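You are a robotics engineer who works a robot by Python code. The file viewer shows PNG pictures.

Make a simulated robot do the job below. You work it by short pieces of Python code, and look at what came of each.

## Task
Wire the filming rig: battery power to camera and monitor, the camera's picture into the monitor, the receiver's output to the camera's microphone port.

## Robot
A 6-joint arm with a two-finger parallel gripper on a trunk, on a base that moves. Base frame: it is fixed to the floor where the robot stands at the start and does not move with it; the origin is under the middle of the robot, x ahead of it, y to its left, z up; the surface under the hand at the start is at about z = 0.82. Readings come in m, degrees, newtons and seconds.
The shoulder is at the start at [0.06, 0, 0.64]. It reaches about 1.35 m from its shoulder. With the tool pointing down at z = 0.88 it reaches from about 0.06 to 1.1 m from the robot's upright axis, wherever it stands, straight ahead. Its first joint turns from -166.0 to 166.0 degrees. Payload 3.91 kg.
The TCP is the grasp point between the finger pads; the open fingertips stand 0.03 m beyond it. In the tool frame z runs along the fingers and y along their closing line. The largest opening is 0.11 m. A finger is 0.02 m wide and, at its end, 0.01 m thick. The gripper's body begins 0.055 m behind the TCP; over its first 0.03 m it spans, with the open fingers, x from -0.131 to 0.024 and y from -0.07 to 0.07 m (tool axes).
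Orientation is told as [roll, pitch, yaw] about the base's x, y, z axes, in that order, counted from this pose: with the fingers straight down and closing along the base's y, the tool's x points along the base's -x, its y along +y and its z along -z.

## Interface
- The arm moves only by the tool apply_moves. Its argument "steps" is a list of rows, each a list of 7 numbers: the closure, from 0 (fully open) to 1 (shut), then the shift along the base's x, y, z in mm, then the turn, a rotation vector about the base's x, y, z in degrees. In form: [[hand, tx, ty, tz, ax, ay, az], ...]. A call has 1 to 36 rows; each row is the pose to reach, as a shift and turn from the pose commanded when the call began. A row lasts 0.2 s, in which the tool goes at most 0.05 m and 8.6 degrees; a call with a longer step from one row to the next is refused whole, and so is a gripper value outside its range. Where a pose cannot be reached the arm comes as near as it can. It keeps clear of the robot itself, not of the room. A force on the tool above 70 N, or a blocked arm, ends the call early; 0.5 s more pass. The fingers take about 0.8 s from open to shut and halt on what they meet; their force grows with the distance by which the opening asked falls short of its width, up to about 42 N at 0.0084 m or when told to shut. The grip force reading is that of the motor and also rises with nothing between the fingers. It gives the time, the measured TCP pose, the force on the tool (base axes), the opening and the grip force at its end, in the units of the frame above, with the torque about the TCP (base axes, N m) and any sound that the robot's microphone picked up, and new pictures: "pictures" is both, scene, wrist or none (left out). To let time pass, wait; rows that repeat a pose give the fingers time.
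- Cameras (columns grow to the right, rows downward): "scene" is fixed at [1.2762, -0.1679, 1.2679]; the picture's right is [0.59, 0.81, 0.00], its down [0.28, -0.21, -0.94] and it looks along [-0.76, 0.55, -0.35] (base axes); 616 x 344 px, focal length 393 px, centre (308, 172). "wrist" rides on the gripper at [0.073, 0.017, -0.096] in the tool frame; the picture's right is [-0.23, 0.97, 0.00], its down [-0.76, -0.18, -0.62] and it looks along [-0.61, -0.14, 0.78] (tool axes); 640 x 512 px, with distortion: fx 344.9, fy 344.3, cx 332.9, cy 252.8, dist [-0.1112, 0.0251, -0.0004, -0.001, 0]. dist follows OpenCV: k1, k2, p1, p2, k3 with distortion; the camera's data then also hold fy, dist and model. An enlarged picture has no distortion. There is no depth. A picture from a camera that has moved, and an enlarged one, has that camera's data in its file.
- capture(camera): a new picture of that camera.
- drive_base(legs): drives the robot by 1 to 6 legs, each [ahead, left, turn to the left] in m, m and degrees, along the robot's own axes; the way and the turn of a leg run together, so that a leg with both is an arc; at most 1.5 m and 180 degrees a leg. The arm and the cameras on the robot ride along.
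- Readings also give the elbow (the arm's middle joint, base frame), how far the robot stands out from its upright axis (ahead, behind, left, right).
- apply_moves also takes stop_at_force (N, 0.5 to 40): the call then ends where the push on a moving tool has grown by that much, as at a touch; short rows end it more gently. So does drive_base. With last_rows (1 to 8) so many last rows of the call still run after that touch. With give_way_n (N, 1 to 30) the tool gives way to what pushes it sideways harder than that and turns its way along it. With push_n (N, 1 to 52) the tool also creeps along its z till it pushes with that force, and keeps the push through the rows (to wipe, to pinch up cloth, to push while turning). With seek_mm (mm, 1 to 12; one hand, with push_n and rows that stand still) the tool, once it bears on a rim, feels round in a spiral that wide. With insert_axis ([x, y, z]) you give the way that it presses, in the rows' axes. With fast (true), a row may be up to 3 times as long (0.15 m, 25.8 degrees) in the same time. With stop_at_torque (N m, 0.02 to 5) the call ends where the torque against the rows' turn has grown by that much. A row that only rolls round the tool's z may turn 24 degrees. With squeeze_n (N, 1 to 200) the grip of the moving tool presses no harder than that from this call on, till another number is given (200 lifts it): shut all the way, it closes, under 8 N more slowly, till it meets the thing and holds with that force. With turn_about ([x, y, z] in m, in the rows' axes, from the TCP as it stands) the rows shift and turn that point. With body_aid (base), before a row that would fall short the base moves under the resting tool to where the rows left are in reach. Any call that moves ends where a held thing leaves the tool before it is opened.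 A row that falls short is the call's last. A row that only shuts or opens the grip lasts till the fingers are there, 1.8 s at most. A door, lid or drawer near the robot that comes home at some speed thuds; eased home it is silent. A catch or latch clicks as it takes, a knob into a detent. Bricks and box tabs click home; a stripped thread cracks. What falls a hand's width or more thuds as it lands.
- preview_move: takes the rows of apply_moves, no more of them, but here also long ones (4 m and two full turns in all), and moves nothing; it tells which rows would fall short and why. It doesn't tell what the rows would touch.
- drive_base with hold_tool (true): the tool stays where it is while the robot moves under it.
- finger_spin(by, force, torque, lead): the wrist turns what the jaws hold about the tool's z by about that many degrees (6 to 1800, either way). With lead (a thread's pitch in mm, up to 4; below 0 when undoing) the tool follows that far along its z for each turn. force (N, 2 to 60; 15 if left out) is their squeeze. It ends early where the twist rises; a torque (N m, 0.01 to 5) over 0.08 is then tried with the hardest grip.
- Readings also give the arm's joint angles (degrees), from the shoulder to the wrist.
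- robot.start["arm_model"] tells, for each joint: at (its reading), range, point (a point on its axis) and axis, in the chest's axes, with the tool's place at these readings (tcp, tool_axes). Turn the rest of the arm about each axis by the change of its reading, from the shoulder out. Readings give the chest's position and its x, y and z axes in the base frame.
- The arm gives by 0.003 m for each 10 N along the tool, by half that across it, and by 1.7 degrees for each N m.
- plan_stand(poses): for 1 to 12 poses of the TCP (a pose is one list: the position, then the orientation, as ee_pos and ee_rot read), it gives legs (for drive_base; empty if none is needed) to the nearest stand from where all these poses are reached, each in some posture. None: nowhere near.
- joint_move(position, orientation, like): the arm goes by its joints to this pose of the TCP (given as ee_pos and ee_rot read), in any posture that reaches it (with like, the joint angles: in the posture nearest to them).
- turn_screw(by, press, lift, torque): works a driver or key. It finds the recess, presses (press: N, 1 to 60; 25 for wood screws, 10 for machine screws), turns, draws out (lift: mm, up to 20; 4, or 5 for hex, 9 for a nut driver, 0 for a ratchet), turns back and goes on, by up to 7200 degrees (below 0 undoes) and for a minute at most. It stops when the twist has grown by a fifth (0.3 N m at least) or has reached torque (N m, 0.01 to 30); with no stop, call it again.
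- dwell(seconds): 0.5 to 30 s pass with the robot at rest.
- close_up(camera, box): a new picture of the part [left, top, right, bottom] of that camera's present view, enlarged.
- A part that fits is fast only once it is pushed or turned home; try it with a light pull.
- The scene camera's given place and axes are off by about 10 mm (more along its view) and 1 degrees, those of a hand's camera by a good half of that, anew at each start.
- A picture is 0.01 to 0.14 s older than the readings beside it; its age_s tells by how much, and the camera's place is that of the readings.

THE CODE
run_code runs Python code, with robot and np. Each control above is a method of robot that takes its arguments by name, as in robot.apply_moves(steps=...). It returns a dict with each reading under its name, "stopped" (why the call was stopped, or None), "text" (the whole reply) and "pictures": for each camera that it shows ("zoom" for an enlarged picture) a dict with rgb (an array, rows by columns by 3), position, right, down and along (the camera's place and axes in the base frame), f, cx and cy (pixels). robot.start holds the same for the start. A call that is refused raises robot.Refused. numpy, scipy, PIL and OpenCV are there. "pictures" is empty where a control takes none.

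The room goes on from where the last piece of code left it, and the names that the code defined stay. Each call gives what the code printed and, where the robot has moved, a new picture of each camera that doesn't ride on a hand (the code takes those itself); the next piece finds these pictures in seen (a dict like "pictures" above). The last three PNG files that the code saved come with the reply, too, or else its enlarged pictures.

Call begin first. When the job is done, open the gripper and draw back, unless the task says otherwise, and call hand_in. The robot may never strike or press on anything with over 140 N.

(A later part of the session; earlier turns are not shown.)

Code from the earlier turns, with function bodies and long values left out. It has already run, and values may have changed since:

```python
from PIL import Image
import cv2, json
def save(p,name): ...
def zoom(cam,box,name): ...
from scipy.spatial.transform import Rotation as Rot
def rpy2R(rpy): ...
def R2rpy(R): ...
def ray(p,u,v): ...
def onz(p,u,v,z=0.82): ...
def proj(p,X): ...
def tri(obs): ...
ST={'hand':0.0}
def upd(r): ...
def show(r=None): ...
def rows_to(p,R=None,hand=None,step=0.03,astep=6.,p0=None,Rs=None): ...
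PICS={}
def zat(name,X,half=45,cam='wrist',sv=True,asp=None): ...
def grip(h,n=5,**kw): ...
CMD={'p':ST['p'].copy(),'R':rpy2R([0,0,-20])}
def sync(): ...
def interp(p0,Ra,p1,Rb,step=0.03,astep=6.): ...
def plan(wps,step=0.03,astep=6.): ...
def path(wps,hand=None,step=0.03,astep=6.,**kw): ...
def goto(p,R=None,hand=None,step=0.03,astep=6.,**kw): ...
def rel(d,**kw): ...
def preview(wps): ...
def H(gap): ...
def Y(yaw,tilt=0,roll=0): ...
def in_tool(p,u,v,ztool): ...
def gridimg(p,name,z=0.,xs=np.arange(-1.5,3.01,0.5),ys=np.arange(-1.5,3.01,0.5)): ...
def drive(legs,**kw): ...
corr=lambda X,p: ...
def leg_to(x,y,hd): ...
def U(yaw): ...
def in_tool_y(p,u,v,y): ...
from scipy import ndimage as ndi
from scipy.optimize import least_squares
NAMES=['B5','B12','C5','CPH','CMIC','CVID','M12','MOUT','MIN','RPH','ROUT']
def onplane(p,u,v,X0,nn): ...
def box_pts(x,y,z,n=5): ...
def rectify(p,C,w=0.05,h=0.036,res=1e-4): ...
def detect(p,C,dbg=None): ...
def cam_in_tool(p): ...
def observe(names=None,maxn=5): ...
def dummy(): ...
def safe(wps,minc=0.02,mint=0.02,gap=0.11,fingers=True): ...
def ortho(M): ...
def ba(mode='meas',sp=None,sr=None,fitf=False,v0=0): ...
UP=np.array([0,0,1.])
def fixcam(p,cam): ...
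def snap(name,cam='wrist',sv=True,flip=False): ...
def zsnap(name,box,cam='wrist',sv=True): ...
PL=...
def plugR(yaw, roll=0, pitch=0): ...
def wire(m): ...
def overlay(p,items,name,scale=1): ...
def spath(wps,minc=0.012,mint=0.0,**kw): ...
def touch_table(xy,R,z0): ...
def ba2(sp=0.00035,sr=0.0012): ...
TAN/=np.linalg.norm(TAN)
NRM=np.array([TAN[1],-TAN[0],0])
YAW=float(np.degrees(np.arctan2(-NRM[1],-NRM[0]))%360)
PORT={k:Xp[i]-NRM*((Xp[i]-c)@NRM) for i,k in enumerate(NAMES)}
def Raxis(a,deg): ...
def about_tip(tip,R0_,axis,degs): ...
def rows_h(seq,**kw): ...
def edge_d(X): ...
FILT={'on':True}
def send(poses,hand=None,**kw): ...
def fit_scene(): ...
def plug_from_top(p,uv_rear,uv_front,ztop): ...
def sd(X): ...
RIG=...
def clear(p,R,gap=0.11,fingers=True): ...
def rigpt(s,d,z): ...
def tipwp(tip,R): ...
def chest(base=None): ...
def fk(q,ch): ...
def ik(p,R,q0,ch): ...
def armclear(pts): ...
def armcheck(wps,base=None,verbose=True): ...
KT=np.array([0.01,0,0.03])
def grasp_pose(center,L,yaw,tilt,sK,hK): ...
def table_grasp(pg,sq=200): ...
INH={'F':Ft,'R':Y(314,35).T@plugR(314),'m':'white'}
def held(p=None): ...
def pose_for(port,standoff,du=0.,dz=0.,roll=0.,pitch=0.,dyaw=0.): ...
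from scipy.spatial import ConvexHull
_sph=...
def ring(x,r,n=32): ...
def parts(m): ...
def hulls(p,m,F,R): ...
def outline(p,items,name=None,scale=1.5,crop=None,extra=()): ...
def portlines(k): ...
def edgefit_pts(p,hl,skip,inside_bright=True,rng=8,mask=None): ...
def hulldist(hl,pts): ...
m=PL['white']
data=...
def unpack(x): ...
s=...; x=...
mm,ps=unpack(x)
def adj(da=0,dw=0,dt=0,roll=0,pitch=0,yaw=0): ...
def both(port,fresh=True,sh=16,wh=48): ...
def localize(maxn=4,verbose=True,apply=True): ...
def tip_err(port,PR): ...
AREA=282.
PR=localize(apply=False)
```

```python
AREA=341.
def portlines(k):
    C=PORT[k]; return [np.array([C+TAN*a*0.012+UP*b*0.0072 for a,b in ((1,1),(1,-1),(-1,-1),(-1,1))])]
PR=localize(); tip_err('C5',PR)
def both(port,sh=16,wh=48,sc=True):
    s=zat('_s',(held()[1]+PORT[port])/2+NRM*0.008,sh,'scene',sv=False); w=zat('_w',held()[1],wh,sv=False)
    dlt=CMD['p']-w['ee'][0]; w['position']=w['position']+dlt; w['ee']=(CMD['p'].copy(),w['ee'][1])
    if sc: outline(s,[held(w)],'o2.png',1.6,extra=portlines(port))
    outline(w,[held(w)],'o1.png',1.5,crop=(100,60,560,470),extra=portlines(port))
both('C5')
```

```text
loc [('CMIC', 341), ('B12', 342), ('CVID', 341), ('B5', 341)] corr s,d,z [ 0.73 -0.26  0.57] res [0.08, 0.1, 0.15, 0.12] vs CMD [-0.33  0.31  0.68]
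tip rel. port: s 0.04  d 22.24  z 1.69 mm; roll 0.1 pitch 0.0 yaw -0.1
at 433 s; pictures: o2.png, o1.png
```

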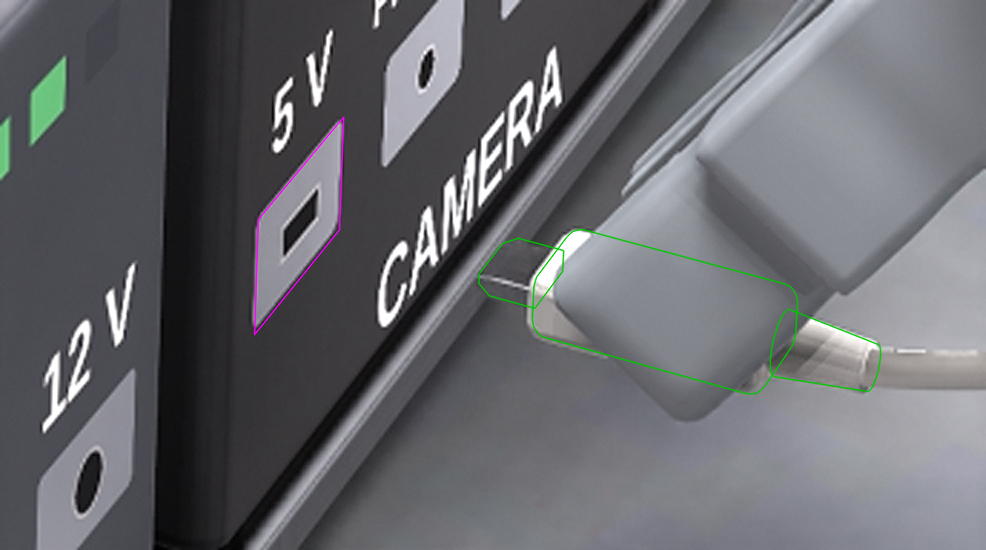

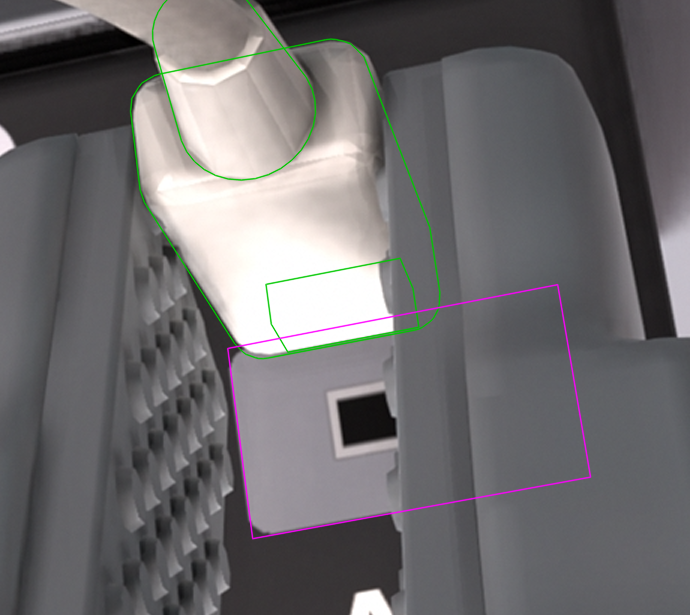

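```python
adj(da=0.2,dt=-0.25,pitch=-0.3)
def approach(port,gapmm=2.5,n=3,tol=0.2):
    FILT['on']=False
    for i in range(n):
        pp,Rr=pose_for(port,PL[INH['m']]['tl']+gapmm*1e-3)
        r=goto(pp,Rr,step=0.004,stop_at_force=4)
        if r['stopped']: show(); return False
        PR=localize(verbose=False)
        if PR is None: return False
        T=tip_err(port,PR)
        if abs(T@TAN)<tol*1e-3 and abs(T[2])<tol*1e-3: break
    return True
approach('C5'); both('C5')
```

```text
tip rel. port: s 0.10  d 2.14  z -0.10 mm; roll -0.2 pitch 0.3 yaw -0.1
at 435 s; pictures: scene, o2.png, o1.png
```

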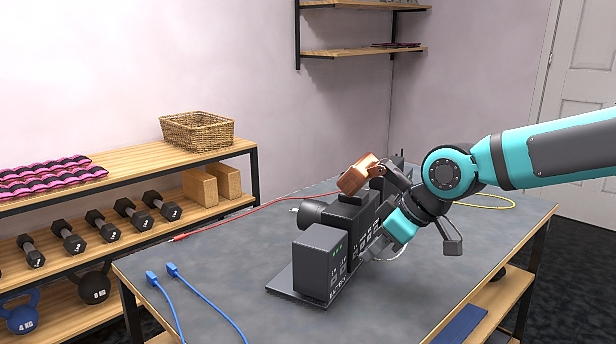

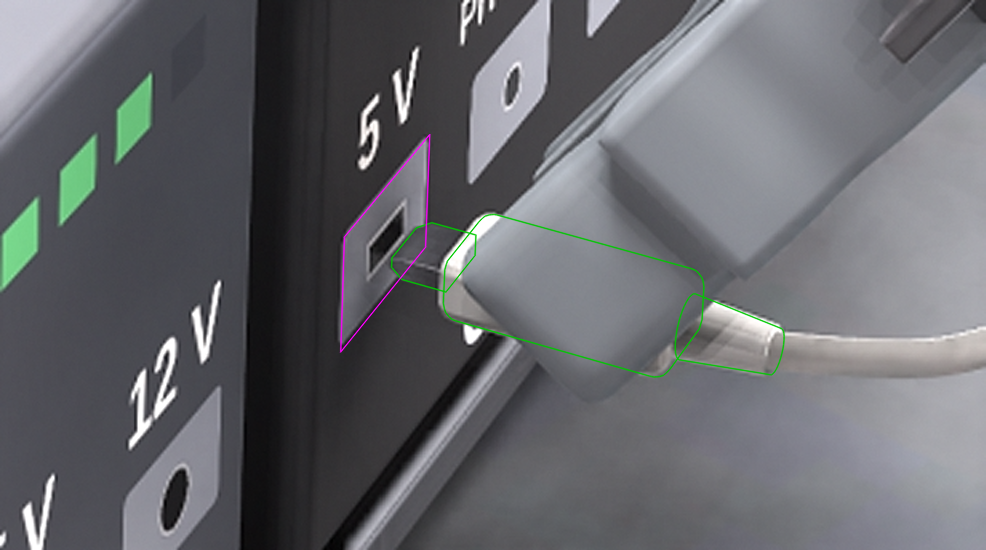

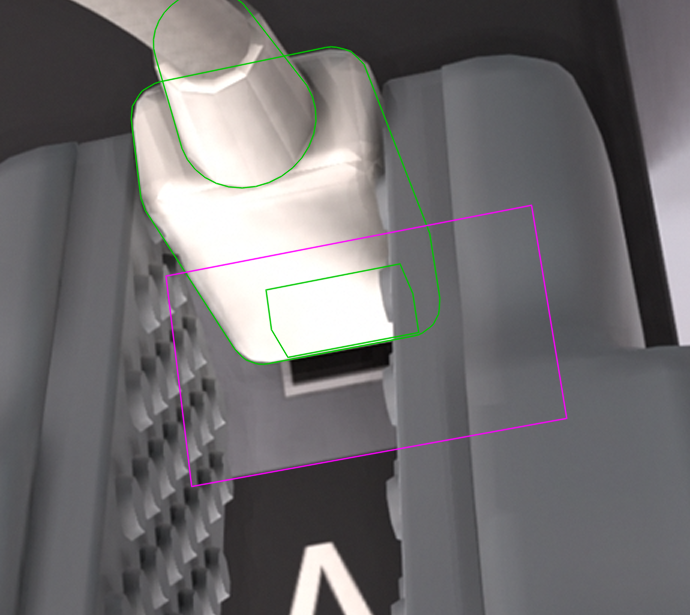

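```python
def frc(r=None):
    F=np.array((r or ST['r'])['force']); return 'F s %.1f d %.1f z %.1f'%(F@TAN,F@NRM,F[2])
def snd(r):
    L=[l for l in r['text'].split('\n') if any(w in l.lower() for w in ('sound','click','thud','hear','microphone'))]
    if L: print('SOUND',L)
def status(port):
    PR=localize(verbose=False,apply=False); print(frc(),'gap',ST['r']['finger_gap'])
    return tip_err(port,PR) if PR else None
r=rel(-NRM*0.0095,step=0.0007,stop_at_force=5); snd(r); status('C5')
zat('k15',PORT['C5']+NRM*0.012,16,'scene')
```

```text
STOP: stopped in row 8: the force on the tool changed by as much as was asked; the commanded pose now lies on the row's line, as far along as the tool got
F s 0.7 d -0.0 z 0.9 gap 0.0117
tip rel. port: s 0.62  d -1.04  z 0.19 mm; roll -0.1 pitch 0.1 yaw -0.1
at 438 s; pictures: scene, k15.png
```

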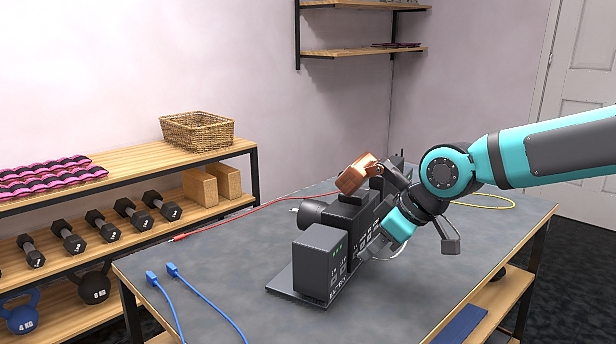

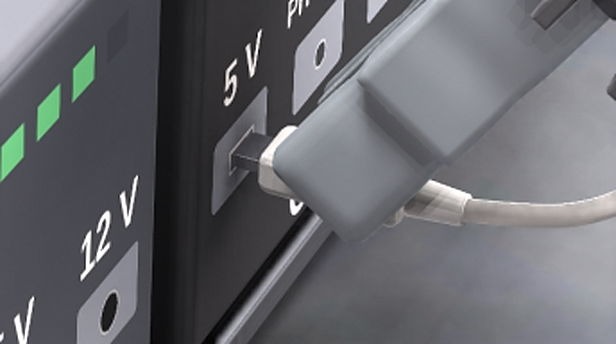

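```python
print(ST['r']['text'])
r=rel(-TAN*0.0005); status('C5')
r=rel(-NRM*0.009,step=0.0007,stop_at_force=14); snd(r); status('C5'); print(ST['p']-CMD['p'])
zat('k15',PORT['C5']+NRM*0.012,16,'scene')
```

```text
clock: 437.5
ee_pos: [0.827, 0.3039, 0.8919]
ee_rot: [-0.1, -35.4, -154.7]
force: [-0.3, 0.6, 0.9]
wrist_torque: [-0.01, 0.09, -0.01]
finger_gap: 0.0117
finger_force: 37.0
joint angles: [8.4, -5.6, 0.0, 118.7, 10.0, 32.0, -16.3]
elbow: [1.4378, 0.4946, 1.2338]
joints allow a turn about the tool's z of: [190.0, -150.0]
robot x, y, heading: [1.4848, 0.5205, -155.9]
stands out: [0.77, 0.305, 0.305, 0.305]
chest position: [1.4268, 0.4926, 0.639]
chest axes: [[-0.9123, -0.4094, -0.0026], [0.4094, -0.9123, 0.0003], [-0.0025, -0.0008, 1.0]]
stopped in row 8: the force on the tool changed by as much as was asked; the commanded pose now lies on the row's line, as far along as the tool got
F s 0.4 d -0.4 z 0.8 gap 0.0117
tip rel. port: s 0.61  d -1.03  z 0.18 mm; roll -0.1 pitch 0.1 yaw -0.1
SOUND ['heard: snap']
F s 0.4 d 11.2 z 0.5 gap 0.0117
tip rel. port: s 0.21  d -6.47  z 0.10 mm; roll -0.2 pitch -0.6 yaw -0.1
[ 0.0019  0.0025 -0.0002]
at 441 s; pictures: scene, k15.png
```

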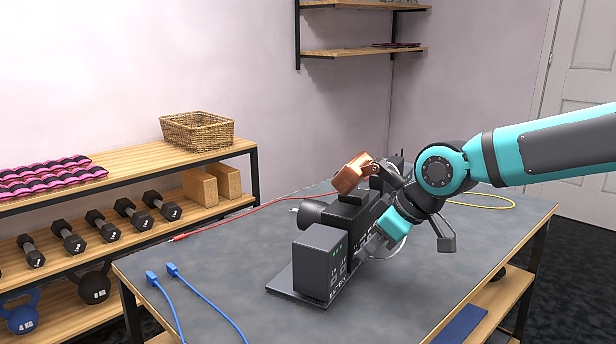

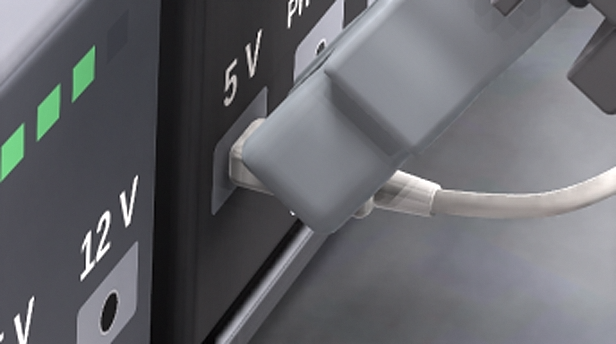

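```python
def meanF():
    r=upd(robot.dwell(seconds=0.6)); return np.array(r['force'])@NRM
def pull_test(port,target=-2.0):
    f=meanF()
    for i in range(4):
        stp=float(np.clip((f-target)*0.00021,0.0004,0.003))
        r=rel(NRM*stp,step=0.0006); snd(r); f=meanF(); print(' pull f %.1f'%f)
        if f<target+0.6: break
    status(port)
pull_test('C5')
r=rel(-NRM*0.0022,step=0.0006); snd(r); print(meanF()); status('C5')
r=rel(NRM*0.001,step=0.0006); print(meanF())
r=grip(H(0.022),5); snd(r); show()
r=rel(-CMD['R'][:,2]*0.03,step=0.005); FILT['on']=True
zat('k15',PORT['C5']+NRM*0.012,16,'scene'); zsnap('k16',[270,130,500,300],'scene')
```

```text
pull f 2.7
 pull f -2.3
F s 0.4 d -2.3 z 0.6 gap 0.0117
tip rel. port: s 0.27  d -6.44  z 0.20 mm; roll -0.1 pitch 0.2 yaw -0.1
5.93989092743259
F s 0.4 d 5.9 z -0.1 gap 0.0117
tip rel. port: s 0.22  d -6.48  z 0.14 mm; roll -0.1 pitch -0.3 yaw -0.1
2.192852708457907
pos [0.8225 0.3009 0.8931] rot [-0.1, -35.1, -154.8] F [-0.8, -0.7, 0.9] T [-0.01, 0.04, -0.02] gap 0.0219 gF 0.0 q [8.3, -4.9, 0.0, 118.0, 9.8, 32.4, -16.0] stopped None
at 450 s; pictures: scene, k15.png, k16.png
```

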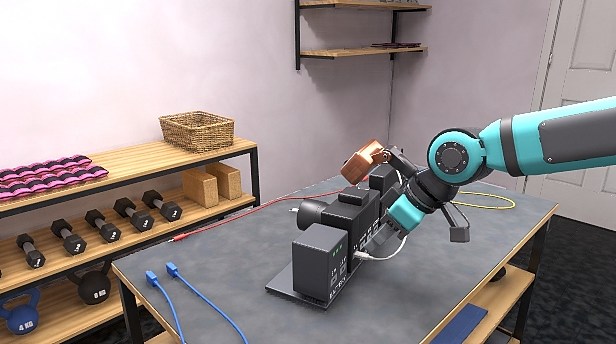

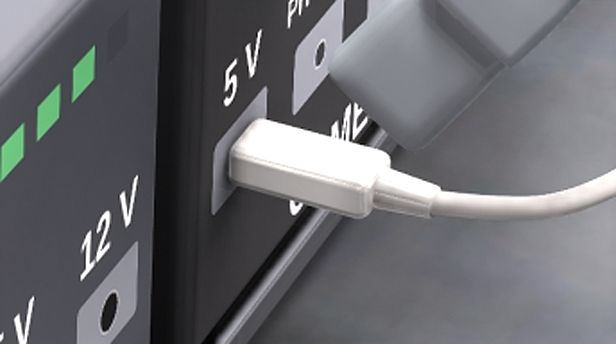

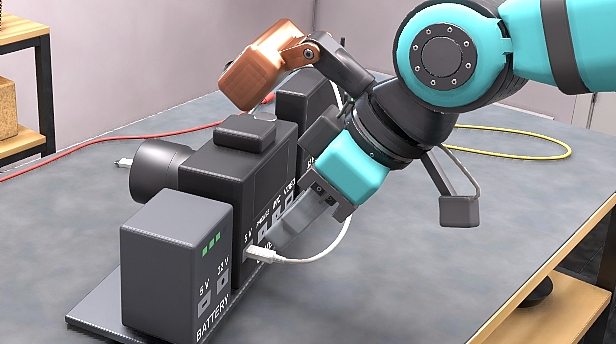

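```python
wps=[(CMD['p']+NRM*0.03-TAN*0.05+[0,0,0.02],None),(CMD['p']+NRM*0.03-TAN*0.08+[0,0,0.16],Y(205,20)),([0.60,0.28,1.09],Y(210,0))]
print(safe(wps,gap=0.03)); armcheck(wps)
r=spath(wps[:2],step=0.015); zsnap('k16',[270,130,500,300],'scene')
r=spath(wps[2:],hand=H(0.03)); snap('k13')
wps=[([0.505,0.35,1.0],Y(215)),([0.505,0.352,0.89],Y(215))]
print(safe(wps,gap=0.03)); armcheck(wps); r=spath(wps); zat('k12',[0.505,0.352,0.824],60)
```

```text
(np.True_, array([0.0257, 0.0696]))
end q [ 10.  29.   0.  48.  -0. 102. -15.] margins [154.  73.  28. 158.  13. 157.] min|q5| 35 armclear 0.169 err 0.0
(np.True_, array([0.0433, 0.04  ]))
end q [ 15.  35.   0.  59.  -0.  85. -26.] margins [149.  81.  43. 164.  14. 146.] min|q5| 85 armclear 0.078 err 0.0
at 459 s; pictures: scene, k16.png, k13.png, k12.png
```

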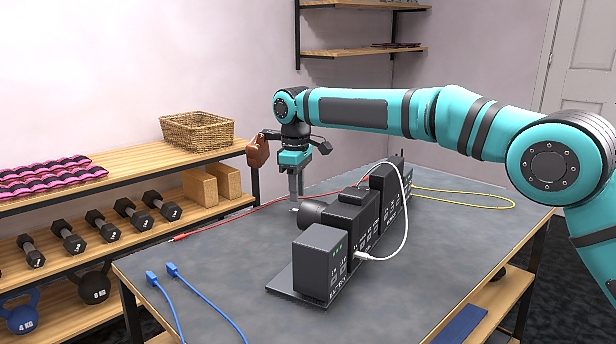

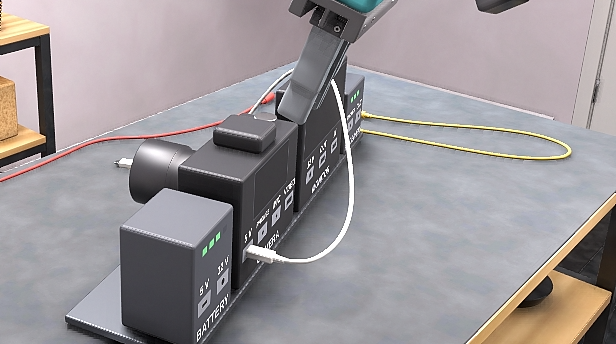

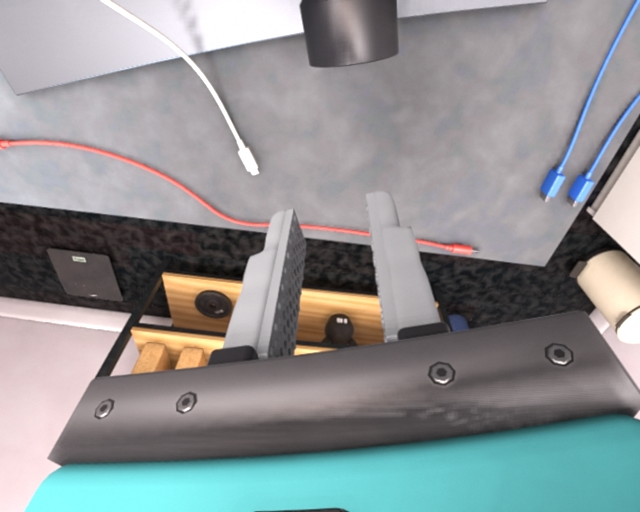

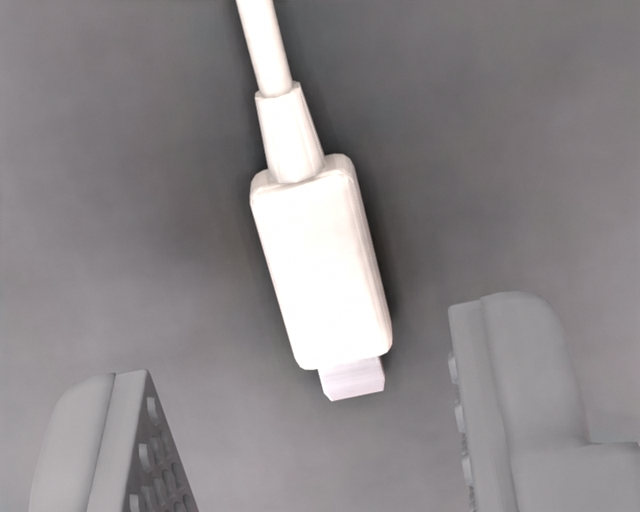

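```python
def edge_pts(p,hl,skip,rng,feat):
    g=cv2.GaussianBlur(feat(p['rgb'].astype(np.float32)),(0,0),0.8); out=[]; c=hl.mean(0)
    per=np.r_[0,np.cumsum(np.linalg.norm(np.roll(hl,-1,0)-hl,axis=1))]; H2=np.vstack([hl,hl[:1]])
    for t in np.arange(0,per[-1],5):
        i=np.searchsorted(per,t,side='right')-1; a,b=H2[i],H2[i+1]; q=a+(b-a)*(t-per[i])/(per[i+1]-per[i]+1e-9)
        nn=np.array([(b-a)[1],-(b-a)[0]]); nn/=np.linalg.norm(nn)+1e-12; nn*=np.sign(nn@(q-c))
        if any(cv2.pointPolygonTest(s.astype(np.float32),tuple(map(float,q)),True)>-5 for s in skip): continue
        ts=np.arange(-rng,rng+0.01,0.25); P=q+ts[:,None]*nn
        if P.min()<1 or P[:,0].max()>g.shape[1]-2 or P[:,1].max()>g.shape[0]-2: continue
        v=ndi.map_coordinates(g,[P[:,1],P[:,0]],order=1); d=-np.gradient(v); i=np.argmax(d)
        if d[i]>2.0: out.append(P[i])
    return np.array(out)
FEAT={'white':lambda I:I.mean(2),'yellow':lambda I:(I[...,0]+I[...,1])/2-I[...,2]*0.7,'red':lambda I:I[...,0]*1.2-I[...,1],'blue':lambda I:I[...,2]*1.3-I[...,0]}
ZT=0.8197
def fit_table(p,mn,uv_rear,uv_front,roll=0,name='o1.png',dims=()):
    m=PL[mn]; h=lambda m:(m['W'] if roll else m['T'])
    a=onz(p,*uv_rear,ZT+h(m)*(0.5 if m['round'] else 1)); b=onz(p,*uv_front,ZT+h(m)*(0.5 if m['round'] else 1)); yw=np.arctan2(*(b-a)[1::-1]); c=(a+b)/2
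    x=np.array([c[0],c[1],yw*0.02]+[m[k] for k in dims])
    def un(x):
        mm=dict(m,**dict(zip(dims,x[3:])))
        if mm['round']: mm['T']=mm['W']
        y=np.degrees(x[2]/0.02); return mm,np.array([x[0],x[1],ZT+h(mm)/2])+U(y)*mm['L']/2,plugR(y,roll)
    for rg in (16,10,5,3):
        hs=hulls(p,*un(x)); E=edge_pts(p,hs[0],hs[1:],rg,FEAT[mn])
        s=least_squares(lambda x:hulldist(hulls(p,*un(x))[0],E),x,x_scale=1e-3,loss='soft_l1'); x=s.x
    mm,F,R=un(x); PL[mn]=mm; yw=np.degrees(x[2]/0.02)%360
    print('centre',x[:2],'yaw %.1f'%yw,'rms %.2f'%np.sqrt(np.mean(s.fun**2)),len(E),{k:round(1000*mm[k],2) for k in dims})
    if name: outline(p,[(mn,F,R)],name,1)
    return np.array([x[0],x[1],F[2]]),yw
cA,ywA=fit_table(PICS['k12'],'white',(302,192),(347,362))
for base in (None,(1.38,0.42,-165)):
  for tl in (35,28):
    pg,Rg=grasp_pose(cA,0.026,ywA-8,tl,0.021,0.001)
    wps=[(pg+U(ywA)*0.02+[0,0,0.05],Rg),(pg,Rg)]
    print(base,tl,safe(wps,gap=0.03)); armcheck(wps,base)
```

```text
centre [0.5045 0.3515] yaw 215.8 rms 1.06 89 {}
None 35 (np.False_, array([0.0054, 0.001 ]))
end q [ 18.  23.   0.  87.  20.  38. -35.] margins [146.  85.  60. 144.  38. 137.] min|q5| 38 armclear 0.003 err 0.0
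None 28 (np.False_, array([0.0077, 0.001 ]))
end q [ 18.  25.   0.  83.  14.  47. -29.] margins [146.  85.  62. 150.  38. 143.] min|q5| 47 armclear 0.022 err 0.0
(1.38, 0.42, -165) 35 (np.False_, array([0.0054, 0.001 ]))
end q [ 16.  14.   0. 101.  27.  37. -46.] margins [148.  97.  46. 137.  45. 126.] min|q5| 37 armclear 0.006 err 0.0
(1.38, 0.42, -165) 28 (np.False_, array([0.0077, 0.001 ]))
end q [ 15.  15.   0.  97.  18.  44. -38.] margins [149.  97.  50. 146.  44. 134.] min|q5| 44 armclear 0.029 err 0.0
at 459 s; pictures: o1.png
```

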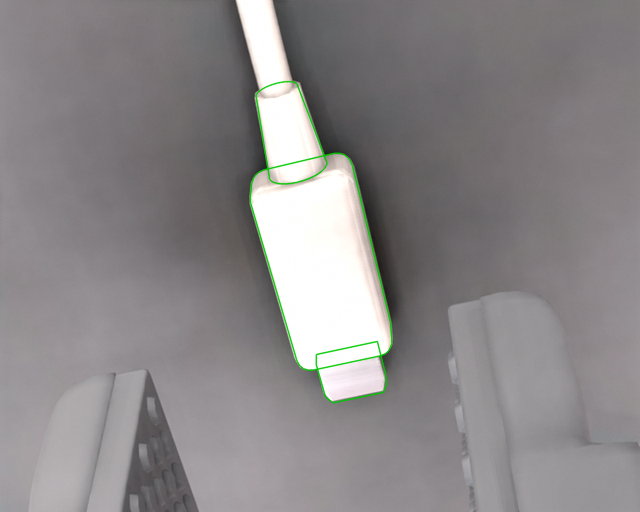

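```python
k13=PICS['k13']; print(sd(onz(k13,307,62,0.89)),sd(onz(k13,398,52,0.89)))
RIG[6]=(0.112,0.185,0.158,0.925)
pg,Rg=grasp_pose(cA,0.026,ywA-6,26,0.0215,0.001)
wps=[(pg+U(ywA)*0.015+[0,0,0.05],Rg),(pg+[0,0,0.012],Rg)]
print(safe(wps,gap=0.03)); armcheck(wps)
r=spath(wps[:1],step=0.01,astep=4); snap('k12')
r=spath(wps[1:],step=0.006); show(); snap('k13')
q=zat('k14',cA,45,sv=False); outline(q,[('white',cA+U(ywA)*0.013,plugR(ywA))],'o1.png',1)
```

```text
[ 0.1854 -0.1383  0.89  ] [ 0.1143 -0.1406  0.89  ]
(np.False_, array([0.0202, 0.013 ]))
end q [ 18.  25.   0.  80.  13.  51. -30.] margins [146.  85.  61. 151.  37. 142.] min|q5| 51 armclear 0.037 err 0.0
pos [0.5149 0.3585 0.8646] rot [0.1, -25.8, -150.1] F [-0.4, -0.5, -0.7] T [-0.03, 0.02, -0.04] gap 0.0302 gF 0.1 q [18.0, 25.3, 0.0, 80.2, 13.1, 51.1, -29.9] stopped None
at 463 s; pictures: scene, k12.png, k13.png, o1.png
```

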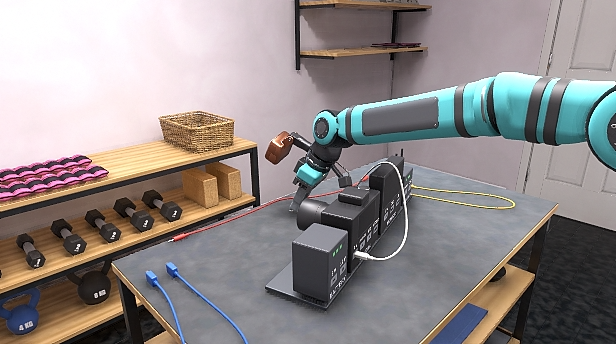

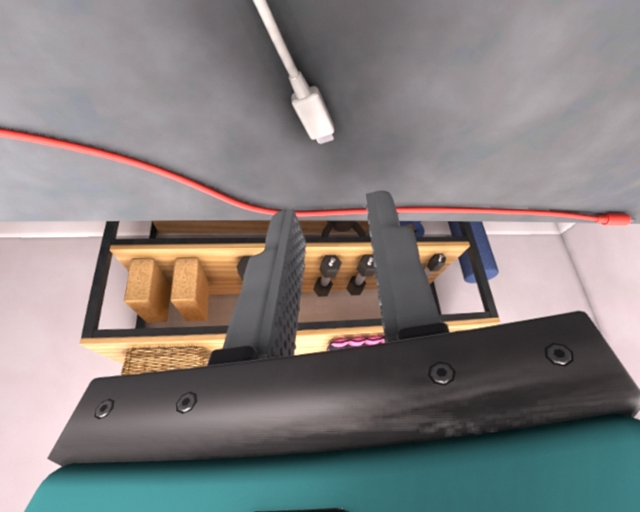

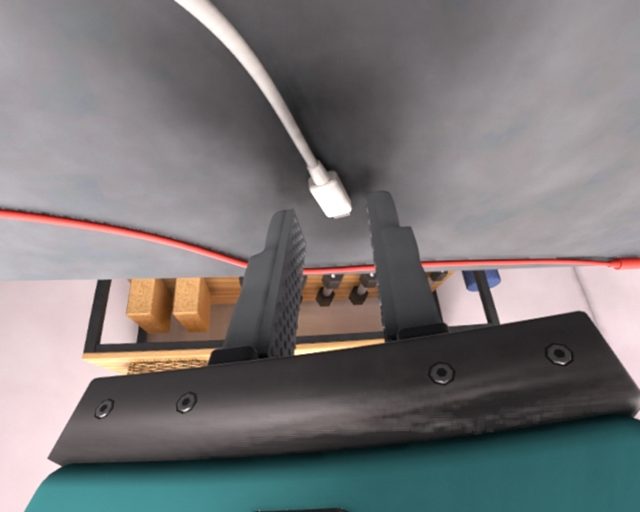

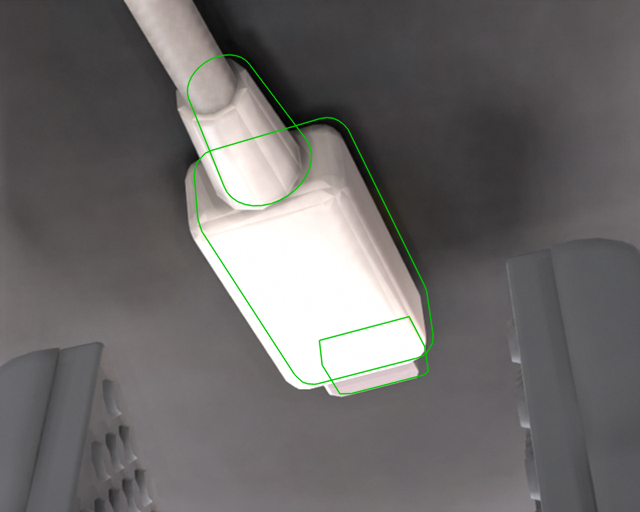

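```python
def grasp_and_model(pg,mn,center,yaw_t,tilt):
    table_grasp(pg)
    q=zat('_g',center,45,sv=False); m=PL[mn]
    # height from the touch: the lower finger corner is about 0.2 mm above the table after the small lift
    P,R=q['ee']; K=P+R@KT
    Fw=np.array([center[0],center[1],K[2]+0.0003+m['T']/2])+U(yaw_t)*m['L']/2
    Ft=R.T@(Fw-P); Ft[1]=0
    INH.update(F=Ft,R=R.T@plugR(R2rpy(R)[2]),m=mn); INH['R']=Y(0,-R2rpy(R)[1]).T@plugR(0)
    outline(q,[held(q)],'o1.png',1.5,crop=(100,40,560,470)); return q
q=grasp_and_model(pg,'white',cA,ywA-6,26)
Rc=Y(207,26)
wps=[(CMD['p']+[0,0,0.04],None),(rigpt(0.27,-0.19,1.02),Rc),(rigpt(0.26,-0.11,1.17),Rc),(rigpt(0.22,0.02,1.28),Rc),(rigpt(0.12,0.15,1.26),Rc)]
print(safe(wps,gap=0.013)); armcheck(wps)
r=spath(wps[:3],step=0.012); zsnap('k15',[270,30,560,300],'scene')
r=spath(wps[3:],step=0.012); show()
```

```text
STOP: stopped in row 17: the force on the tool changed by as much as was asked; the commanded pose now lies on the row's line, as far along as the tool got
K at touch 0.0010381670021177847
pos [0.5158 0.3577 0.8525] rot [0.2, -25.8, -150.1] F [-0.5, -1.2, 1.9] T [-0.05, -0.02, 0.0] gap 0.0116 gF 41.9 q [18.0, 25.6, 0.0, 81.1, 13.3, 50.1, -30.2] stopped None
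(np.False_, array([0.0215, 0.0116]))
end q [ 14. -12.   0.  83.   7.  83. -16.] margins [144.  72.  62. 152.  28. 143.] min|q5| 53 armclear 0.061 err 0.0
pos [0.9203 0.3764 1.26  ] rot [0.0, -25.5, -152.9] F [0.5, -0.5, -0.7] T [0.01, 0.04, 0.01] gap 0.0116 gF 41.6 q [14.0, -11.4, 0.0, 83.0, 7.2, 83.6, -16.1] stopped None
at 484 s; pictures: scene, o1.png, k15.png
```

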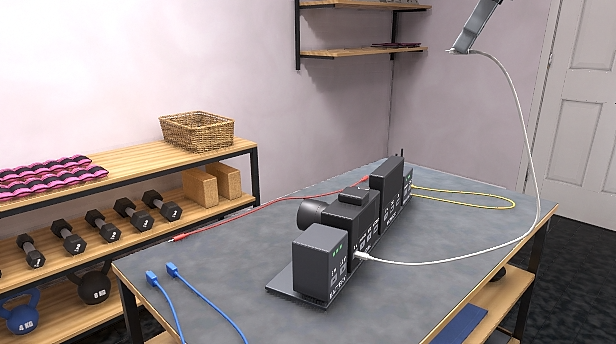

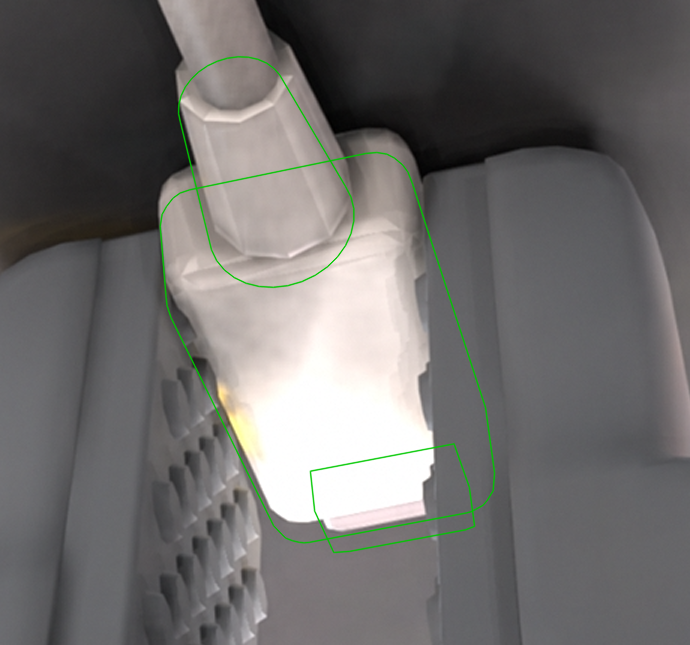

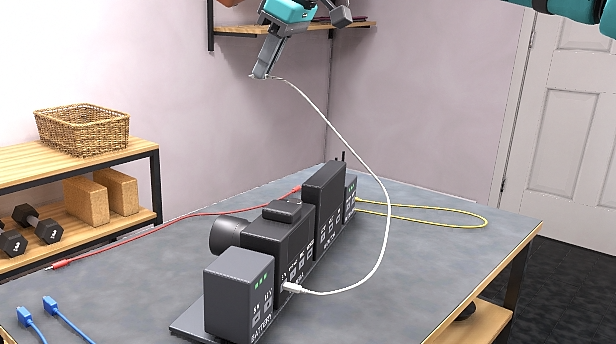

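```python
adj(dt=-1.7)
pp,Rr=pose_for('B5',0.028)
wps=[(rigpt(0.02,0.13,1.1),Rr),(pp+NRM*0.04+[0,0,0.06],Rr),(pp,Rr)]
print(safe(wps,gap=0.013)); armcheck(wps)
r=spath(wps,step=0.012); show()
FILT['on']=False
PR=localize(); tip_err('B5',PR); both('B5')
```

```text
(np.True_, array([0.0316, 0.0433]))
end q [ -2.  -5.   0. 117.  -1.  43.   2.] margins [153.  69.  30. 158.  36. 159.] min|q5| 43 armclear 0.144 err 0.0
pos [0.8831 0.2271 0.8939] rot [0.2, -25.1, -154.8] F [-0.3, 0.4, -0.5] T [-0.01, 0.0, 0.0] gap 0.0116 gF 41.9 q [-1.9, -5.5, 0.0, 116.5, 0.0, 43.8, 0.7] stopped None
loc [('CPH', 339), ('CMIC', 340), ('CVID', 340)] corr s,d,z [0.23 0.29 0.19] res [0.01, 0.02, 0.0] vs CMD [ 0.16  0.55 -0.05]
tip rel. port: s 0.44  d 22.07  z -0.67 mm; roll 0.2 pitch -0.5 yaw 0.2
at 491 s; pictures: scene, o2.png, o1.png
```

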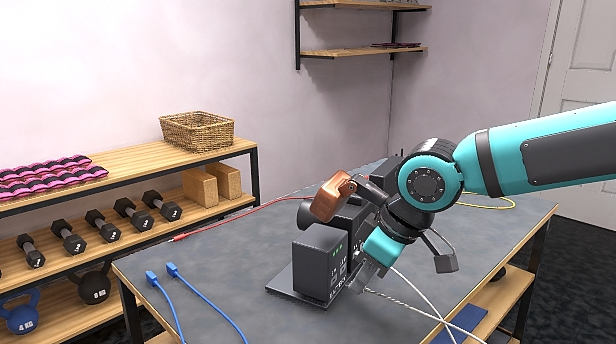

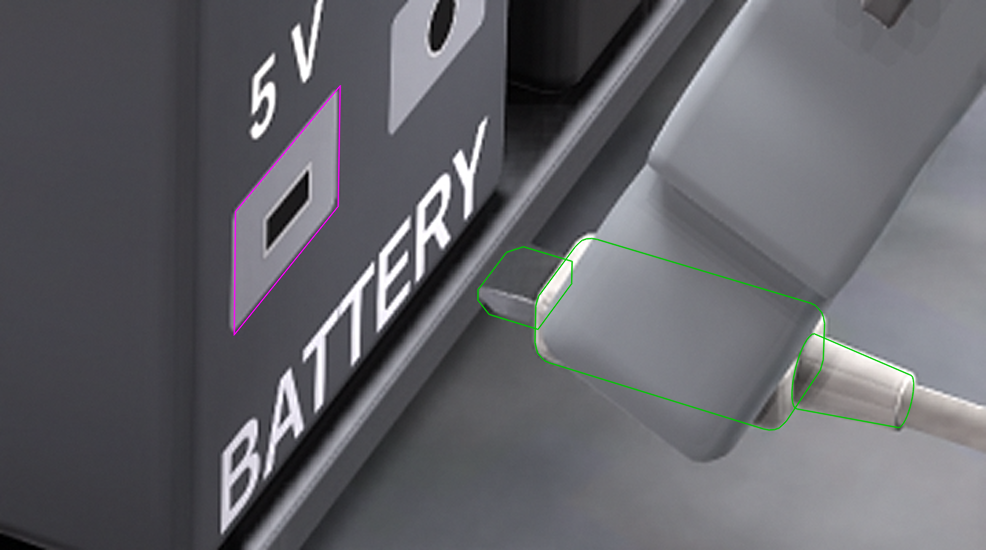

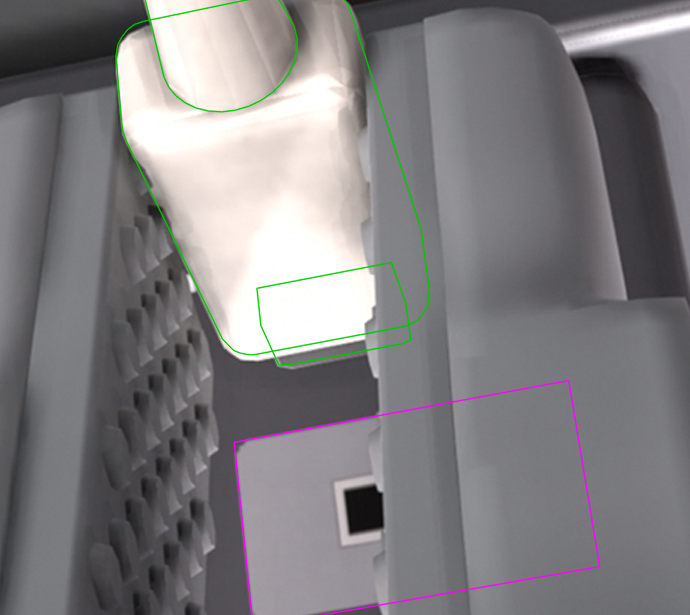

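```python
adj(dt=0.4,da=0.1)
print('finger front corner behind body front (mm):',1000*(INH['F']-np.array([-0.01,0,0.03]))@INH['R'][:,0])
approach('B5')
def insert(port,lim=14,extra=2.6):
    T=status(port); need=T@NRM+PL[INH['m']]['tl']
    r=rel(-NRM*(need+extra*1e-3),step=0.0007,stop_at_force=lim); snd(r); return status(port)
T=insert('B5')
zat('k15',PORT['B5']+NRM*0.012,16,'scene')
```

```text
finger front corner behind body front (mm): 3.73869095866848
tip rel. port: s -0.31  d 2.89  z 0.06 mm; roll 0.1 pitch -0.1 yaw -0.2
tip rel. port: s -0.01  d 2.65  z -0.11 mm; roll -0.3 pitch 0.1 yaw -0.3
F s 0.6 d 1.4 z -0.9 gap 0.0116
tip rel. port: s -0.09  d 2.72  z -0.08 mm; roll -0.3 pitch 0.1 yaw -0.3
SOUND ['heard: snap']
F s 0.1 d 9.2 z -3.6 gap 0.0116
tip rel. port: s 0.27  d -7.03  z -0.37 mm; roll -0.3 pitch -0.4 yaw 0.2
at 497 s; pictures: scene, k15.png
```

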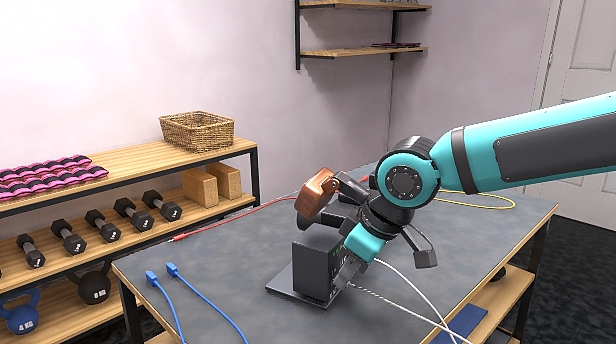

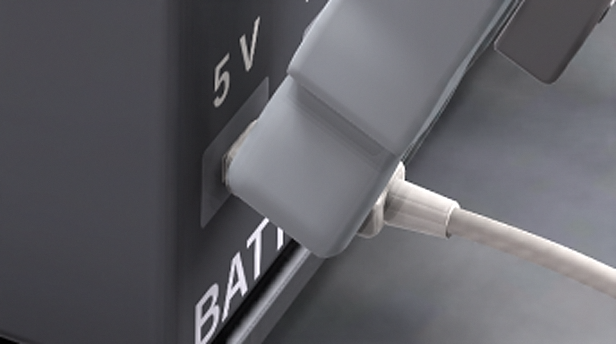

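```python
def finish(port,opening):
    pull_test(port)
    r=rel(-NRM*0.0022,step=0.0006); snd(r); print('press',round(meanF(),1)); status(port)
    r=rel(NRM*0.001,step=0.0006)
    r=grip(H(opening),5); snd(r); print(frc(),r['finger_gap'])
    r=rel(-CMD['R'][:,2]*0.035,step=0.005); snd(r); FILT['on']=True
finish('B5',0.022)
zat('k15',PORT['B5']+NRM*0.012,16,'scene')
wps=[(CMD['p']+NRM*0.02+[0,0,0.1],None),([0.80,0.62,1.08],Y(200,10)),([0.54,0.78,1.05],Y(190,0)),([0.52,0.78,0.93],Y(190,0))]
print(safe(wps,gap=0.06)); armcheck(wps)
r=spath(wps[:1],step=0.02); r=spath(wps[1:],hand=H(0.11)); show(); snap('k13')
```

```text
pull f 3.6
 pull f 0.6
 pull f -5.8
F s -0.3 d -5.8 z -3.2 gap 0.0116
tip rel. port: s -0.35  d -6.51  z 0.02 mm; roll -0.2 pitch 0.4 yaw 0.3
press 3.7
F s 0.6 d 3.7 z -3.3 gap 0.0116
tip rel. port: s -0.04  d -6.68  z 0.01 mm; roll -0.2 pitch 0.0 yaw 0.3
F s -0.2 d -0.8 z -0.1 0.0215
(np.True_, array([0.0209, 0.08  ]))
end q [ 42.  39.   0.  50.  -0.  91. -27.] margins [122.  75.  32. 158.   9. 139.] min|q5| 50 armclear 0.133 err 0.0
pos [0.5209 0.7817 0.9305] rot [0.3, 0.1, -169.5] F [0.5, -0.6, 0.0] T [0.02, 0.01, -0.04] gap 0.1096 gF 0.0 q [41.9, 38.1, 0.0, 50.2, 0.3, 91.6, -28.1] stopped None
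at 516 s; pictures: scene, k15.png, k13.png
```

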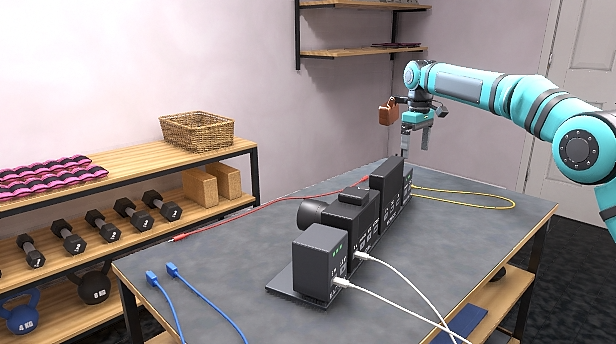

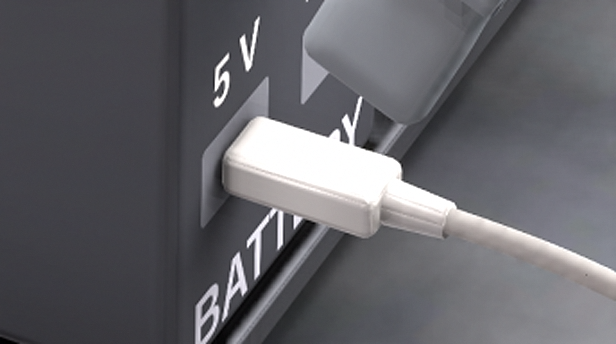

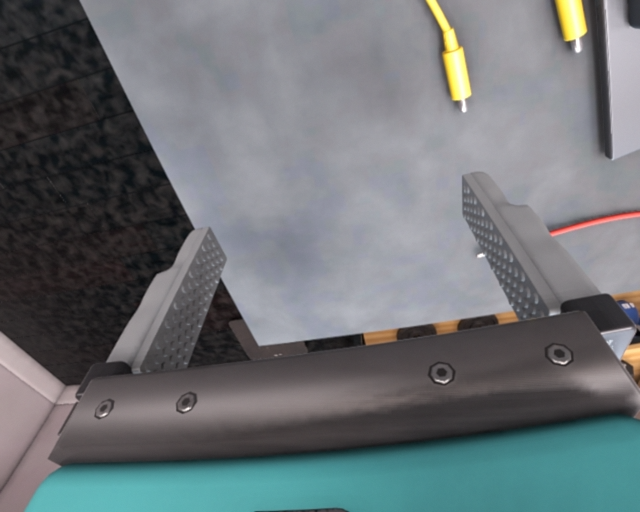

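```python
k13=PICS['k13']; y2=onz(k13,456,75,0.826); y1=onz(k13,570,18,0.826); print(y2,sd(y2),y1,sd(y1))
wps=[([y2[0],y2[1]+0.03,0.94],Y(195))]; print(safe(wps,gap=0.04)); r=spath(wps,hand=H(0.04)); r=grip(H(0.04),3)
q=zat('k12',y2,45); snap('k13')
```

```text
[0.5649 0.712  0.826 ] [ 0.5749 -0.0275  0.826 ] [0.593 0.655 0.826] [ 0.5114 -0.0263  0.826 ]
(np.True_, array([0.0577, 0.0818]))
at 517 s; pictures: scene, k12.png, k13.png
```

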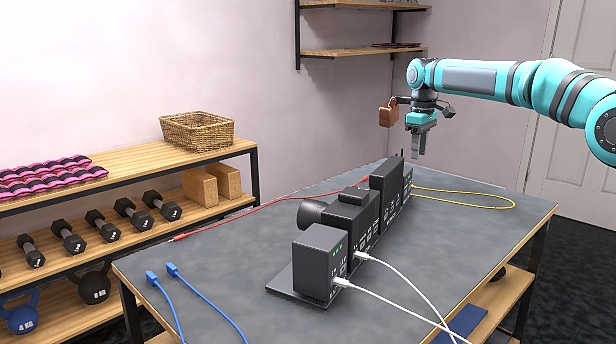

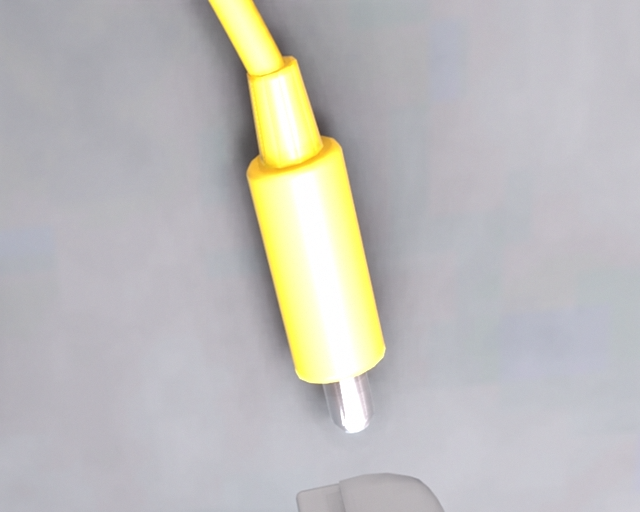

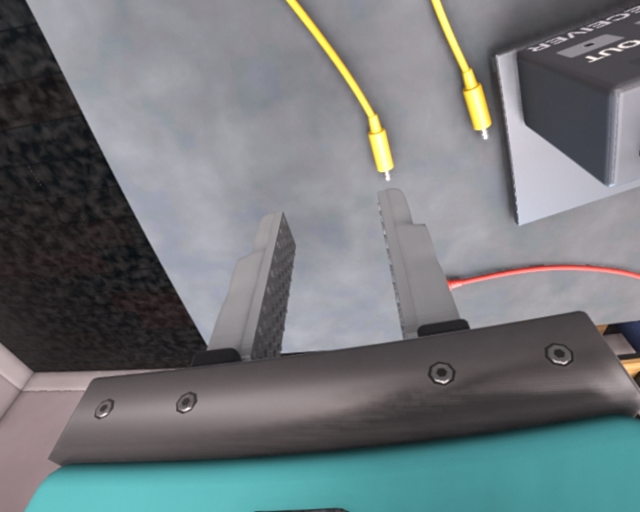

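```python
PL['yellow'].update(bl=0.012,b0=0.004,b1=0.003,ch=0.0012,cl=0.002)
cY,ywY=fit_table(PICS['k12'],'yellow',(295,160),(341,360),dims=('L','W'),name='o2.png')
pg,Rg=grasp_pose(cY,PL['yellow']['L'],ywY,40,0.020,0.001)
wps=[(pg+[0,0.01,0.06],Rg),(pg+[0,0,0.012],Rg)]
print(safe(wps,gap=0.028)); armcheck(wps)
r=spath(wps,hand=H(0.028),step=0.01,astep=4); show()
q=zat('k14',cY,45,sv=False); outline(q,[('yellow',cY+U(ywY)*PL['yellow']['L']/2,plugR(ywY))],'o1.png',1)
```

```text
centre [0.5648 0.7116] yaw 199.3 rms 0.23 99 {'L': np.float64(26.08), 'W': np.float64(10.97)}
(np.False_, array([0.0143, 0.013 ]))
end q [ 44.  19.   0.  92.  38.  42. -63.] margins [119.  90.  55. 126.  35. 109.] min|q5| 42 armclear 0.106 err 0.0
pos [0.5815 0.7166 0.8625] rot [0.1, -40.3, -160.5] F [0.4, 0.7, -0.2] T [-0.01, -0.02, -0.01] gap 0.0276 gF 0.0 q [44.6, 19.3, 0.0, 92.5, 38.7, 41.8, -63.4] stopped None
at 521 s; pictures: scene, o2.png, o1.png
```

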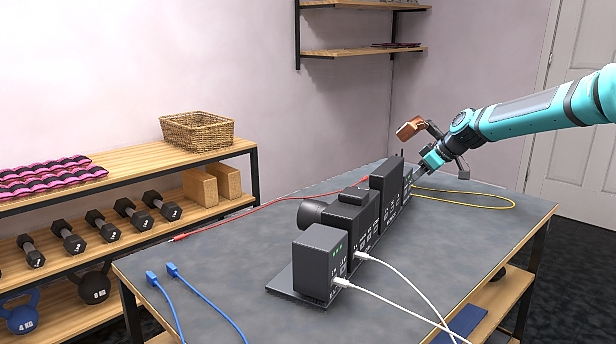

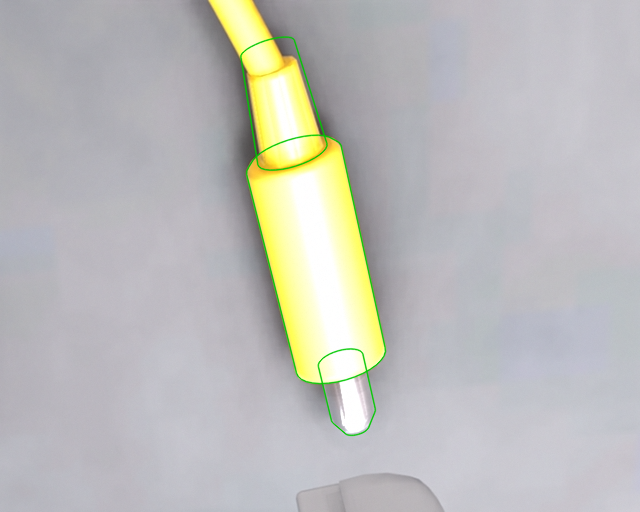

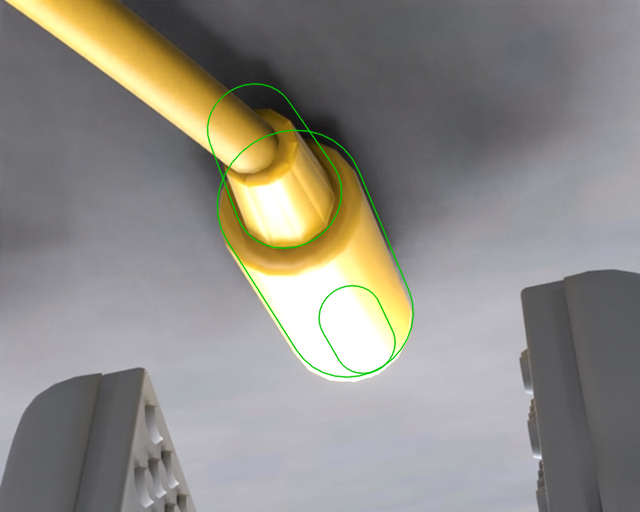

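```python
PL['yellow'].update(bl=0.010,b0=0.0036,b1=0.0026); PL['red'].update(bl=0.010,b0=0.0036,b1=0.0026)
q=grasp_and_model(pg,'yellow',cY,ywY,40)
pp,Rr=pose_for('M12',0.03)
wps=[(CMD['p']+[0,0,0.05],None),(rigpt(0.57,0.09,0.93),Rr),(rigpt(0.42,0.10,0.92),Rr),(pp+NRM*0.03+[0,0,0.01],Rr),(pp,Rr)]
print(safe(wps,gap=0.011)); armcheck(wps)
r=spath(wps,step=0.012); show()
FILT['on']=False
PR=localize(); tip_err('M12',PR); both('M12')
```

```text
STOP: stopped in row 17: the force on the tool changed by as much as was asked; the commanded pose now lies on the row's line, as far along as the tool got
K at touch -0.000268422836451343
pos [0.5816 0.7176 0.8503] rot [-0.1, -40.2, -160.4] F [-0.5, 0.4, 0.1] T [0.01, 0.02, -0.01] gap 0.0097 gF 36.4 q [44.7, 19.7, 0.0, 93.3, 39.4, 40.9, -64.5] stopped None
(np.False_, array([0.0143, 0.0102]))
end q [ 28.  -3.   0. 118.  34.  33. -53.] margins [113.  78.  28. 124.  63. 101.] min|q5| 33 armclear 0.109 err 0.0
pos [0.7739 0.4764 0.8907] rot [0.1, -40.4, -154.7] F [0.6, 0.4, 0.4] T [-0.02, 0.02, -0.01] gap 0.0097 gF 36.3 q [28.5, -2.9, 0.0, 117.5, 35.1, 34.1, -53.7] stopped None
loc [('MIN', 338), ('CVID', 339), ('CMIC', 339), ('RPH', 342)] corr s,d,z [-0.    0.44  0.93] res [0.04, 0.05, 0.05, 0.04] vs CMD [0.29 0.49 1.23]
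tip rel. port: s 0.60  d 20.98  z 1.68 mm; roll 0.0 pitch 0.1 yaw 0.2
at 539 s; pictures: scene, o2.png, o1.png
```

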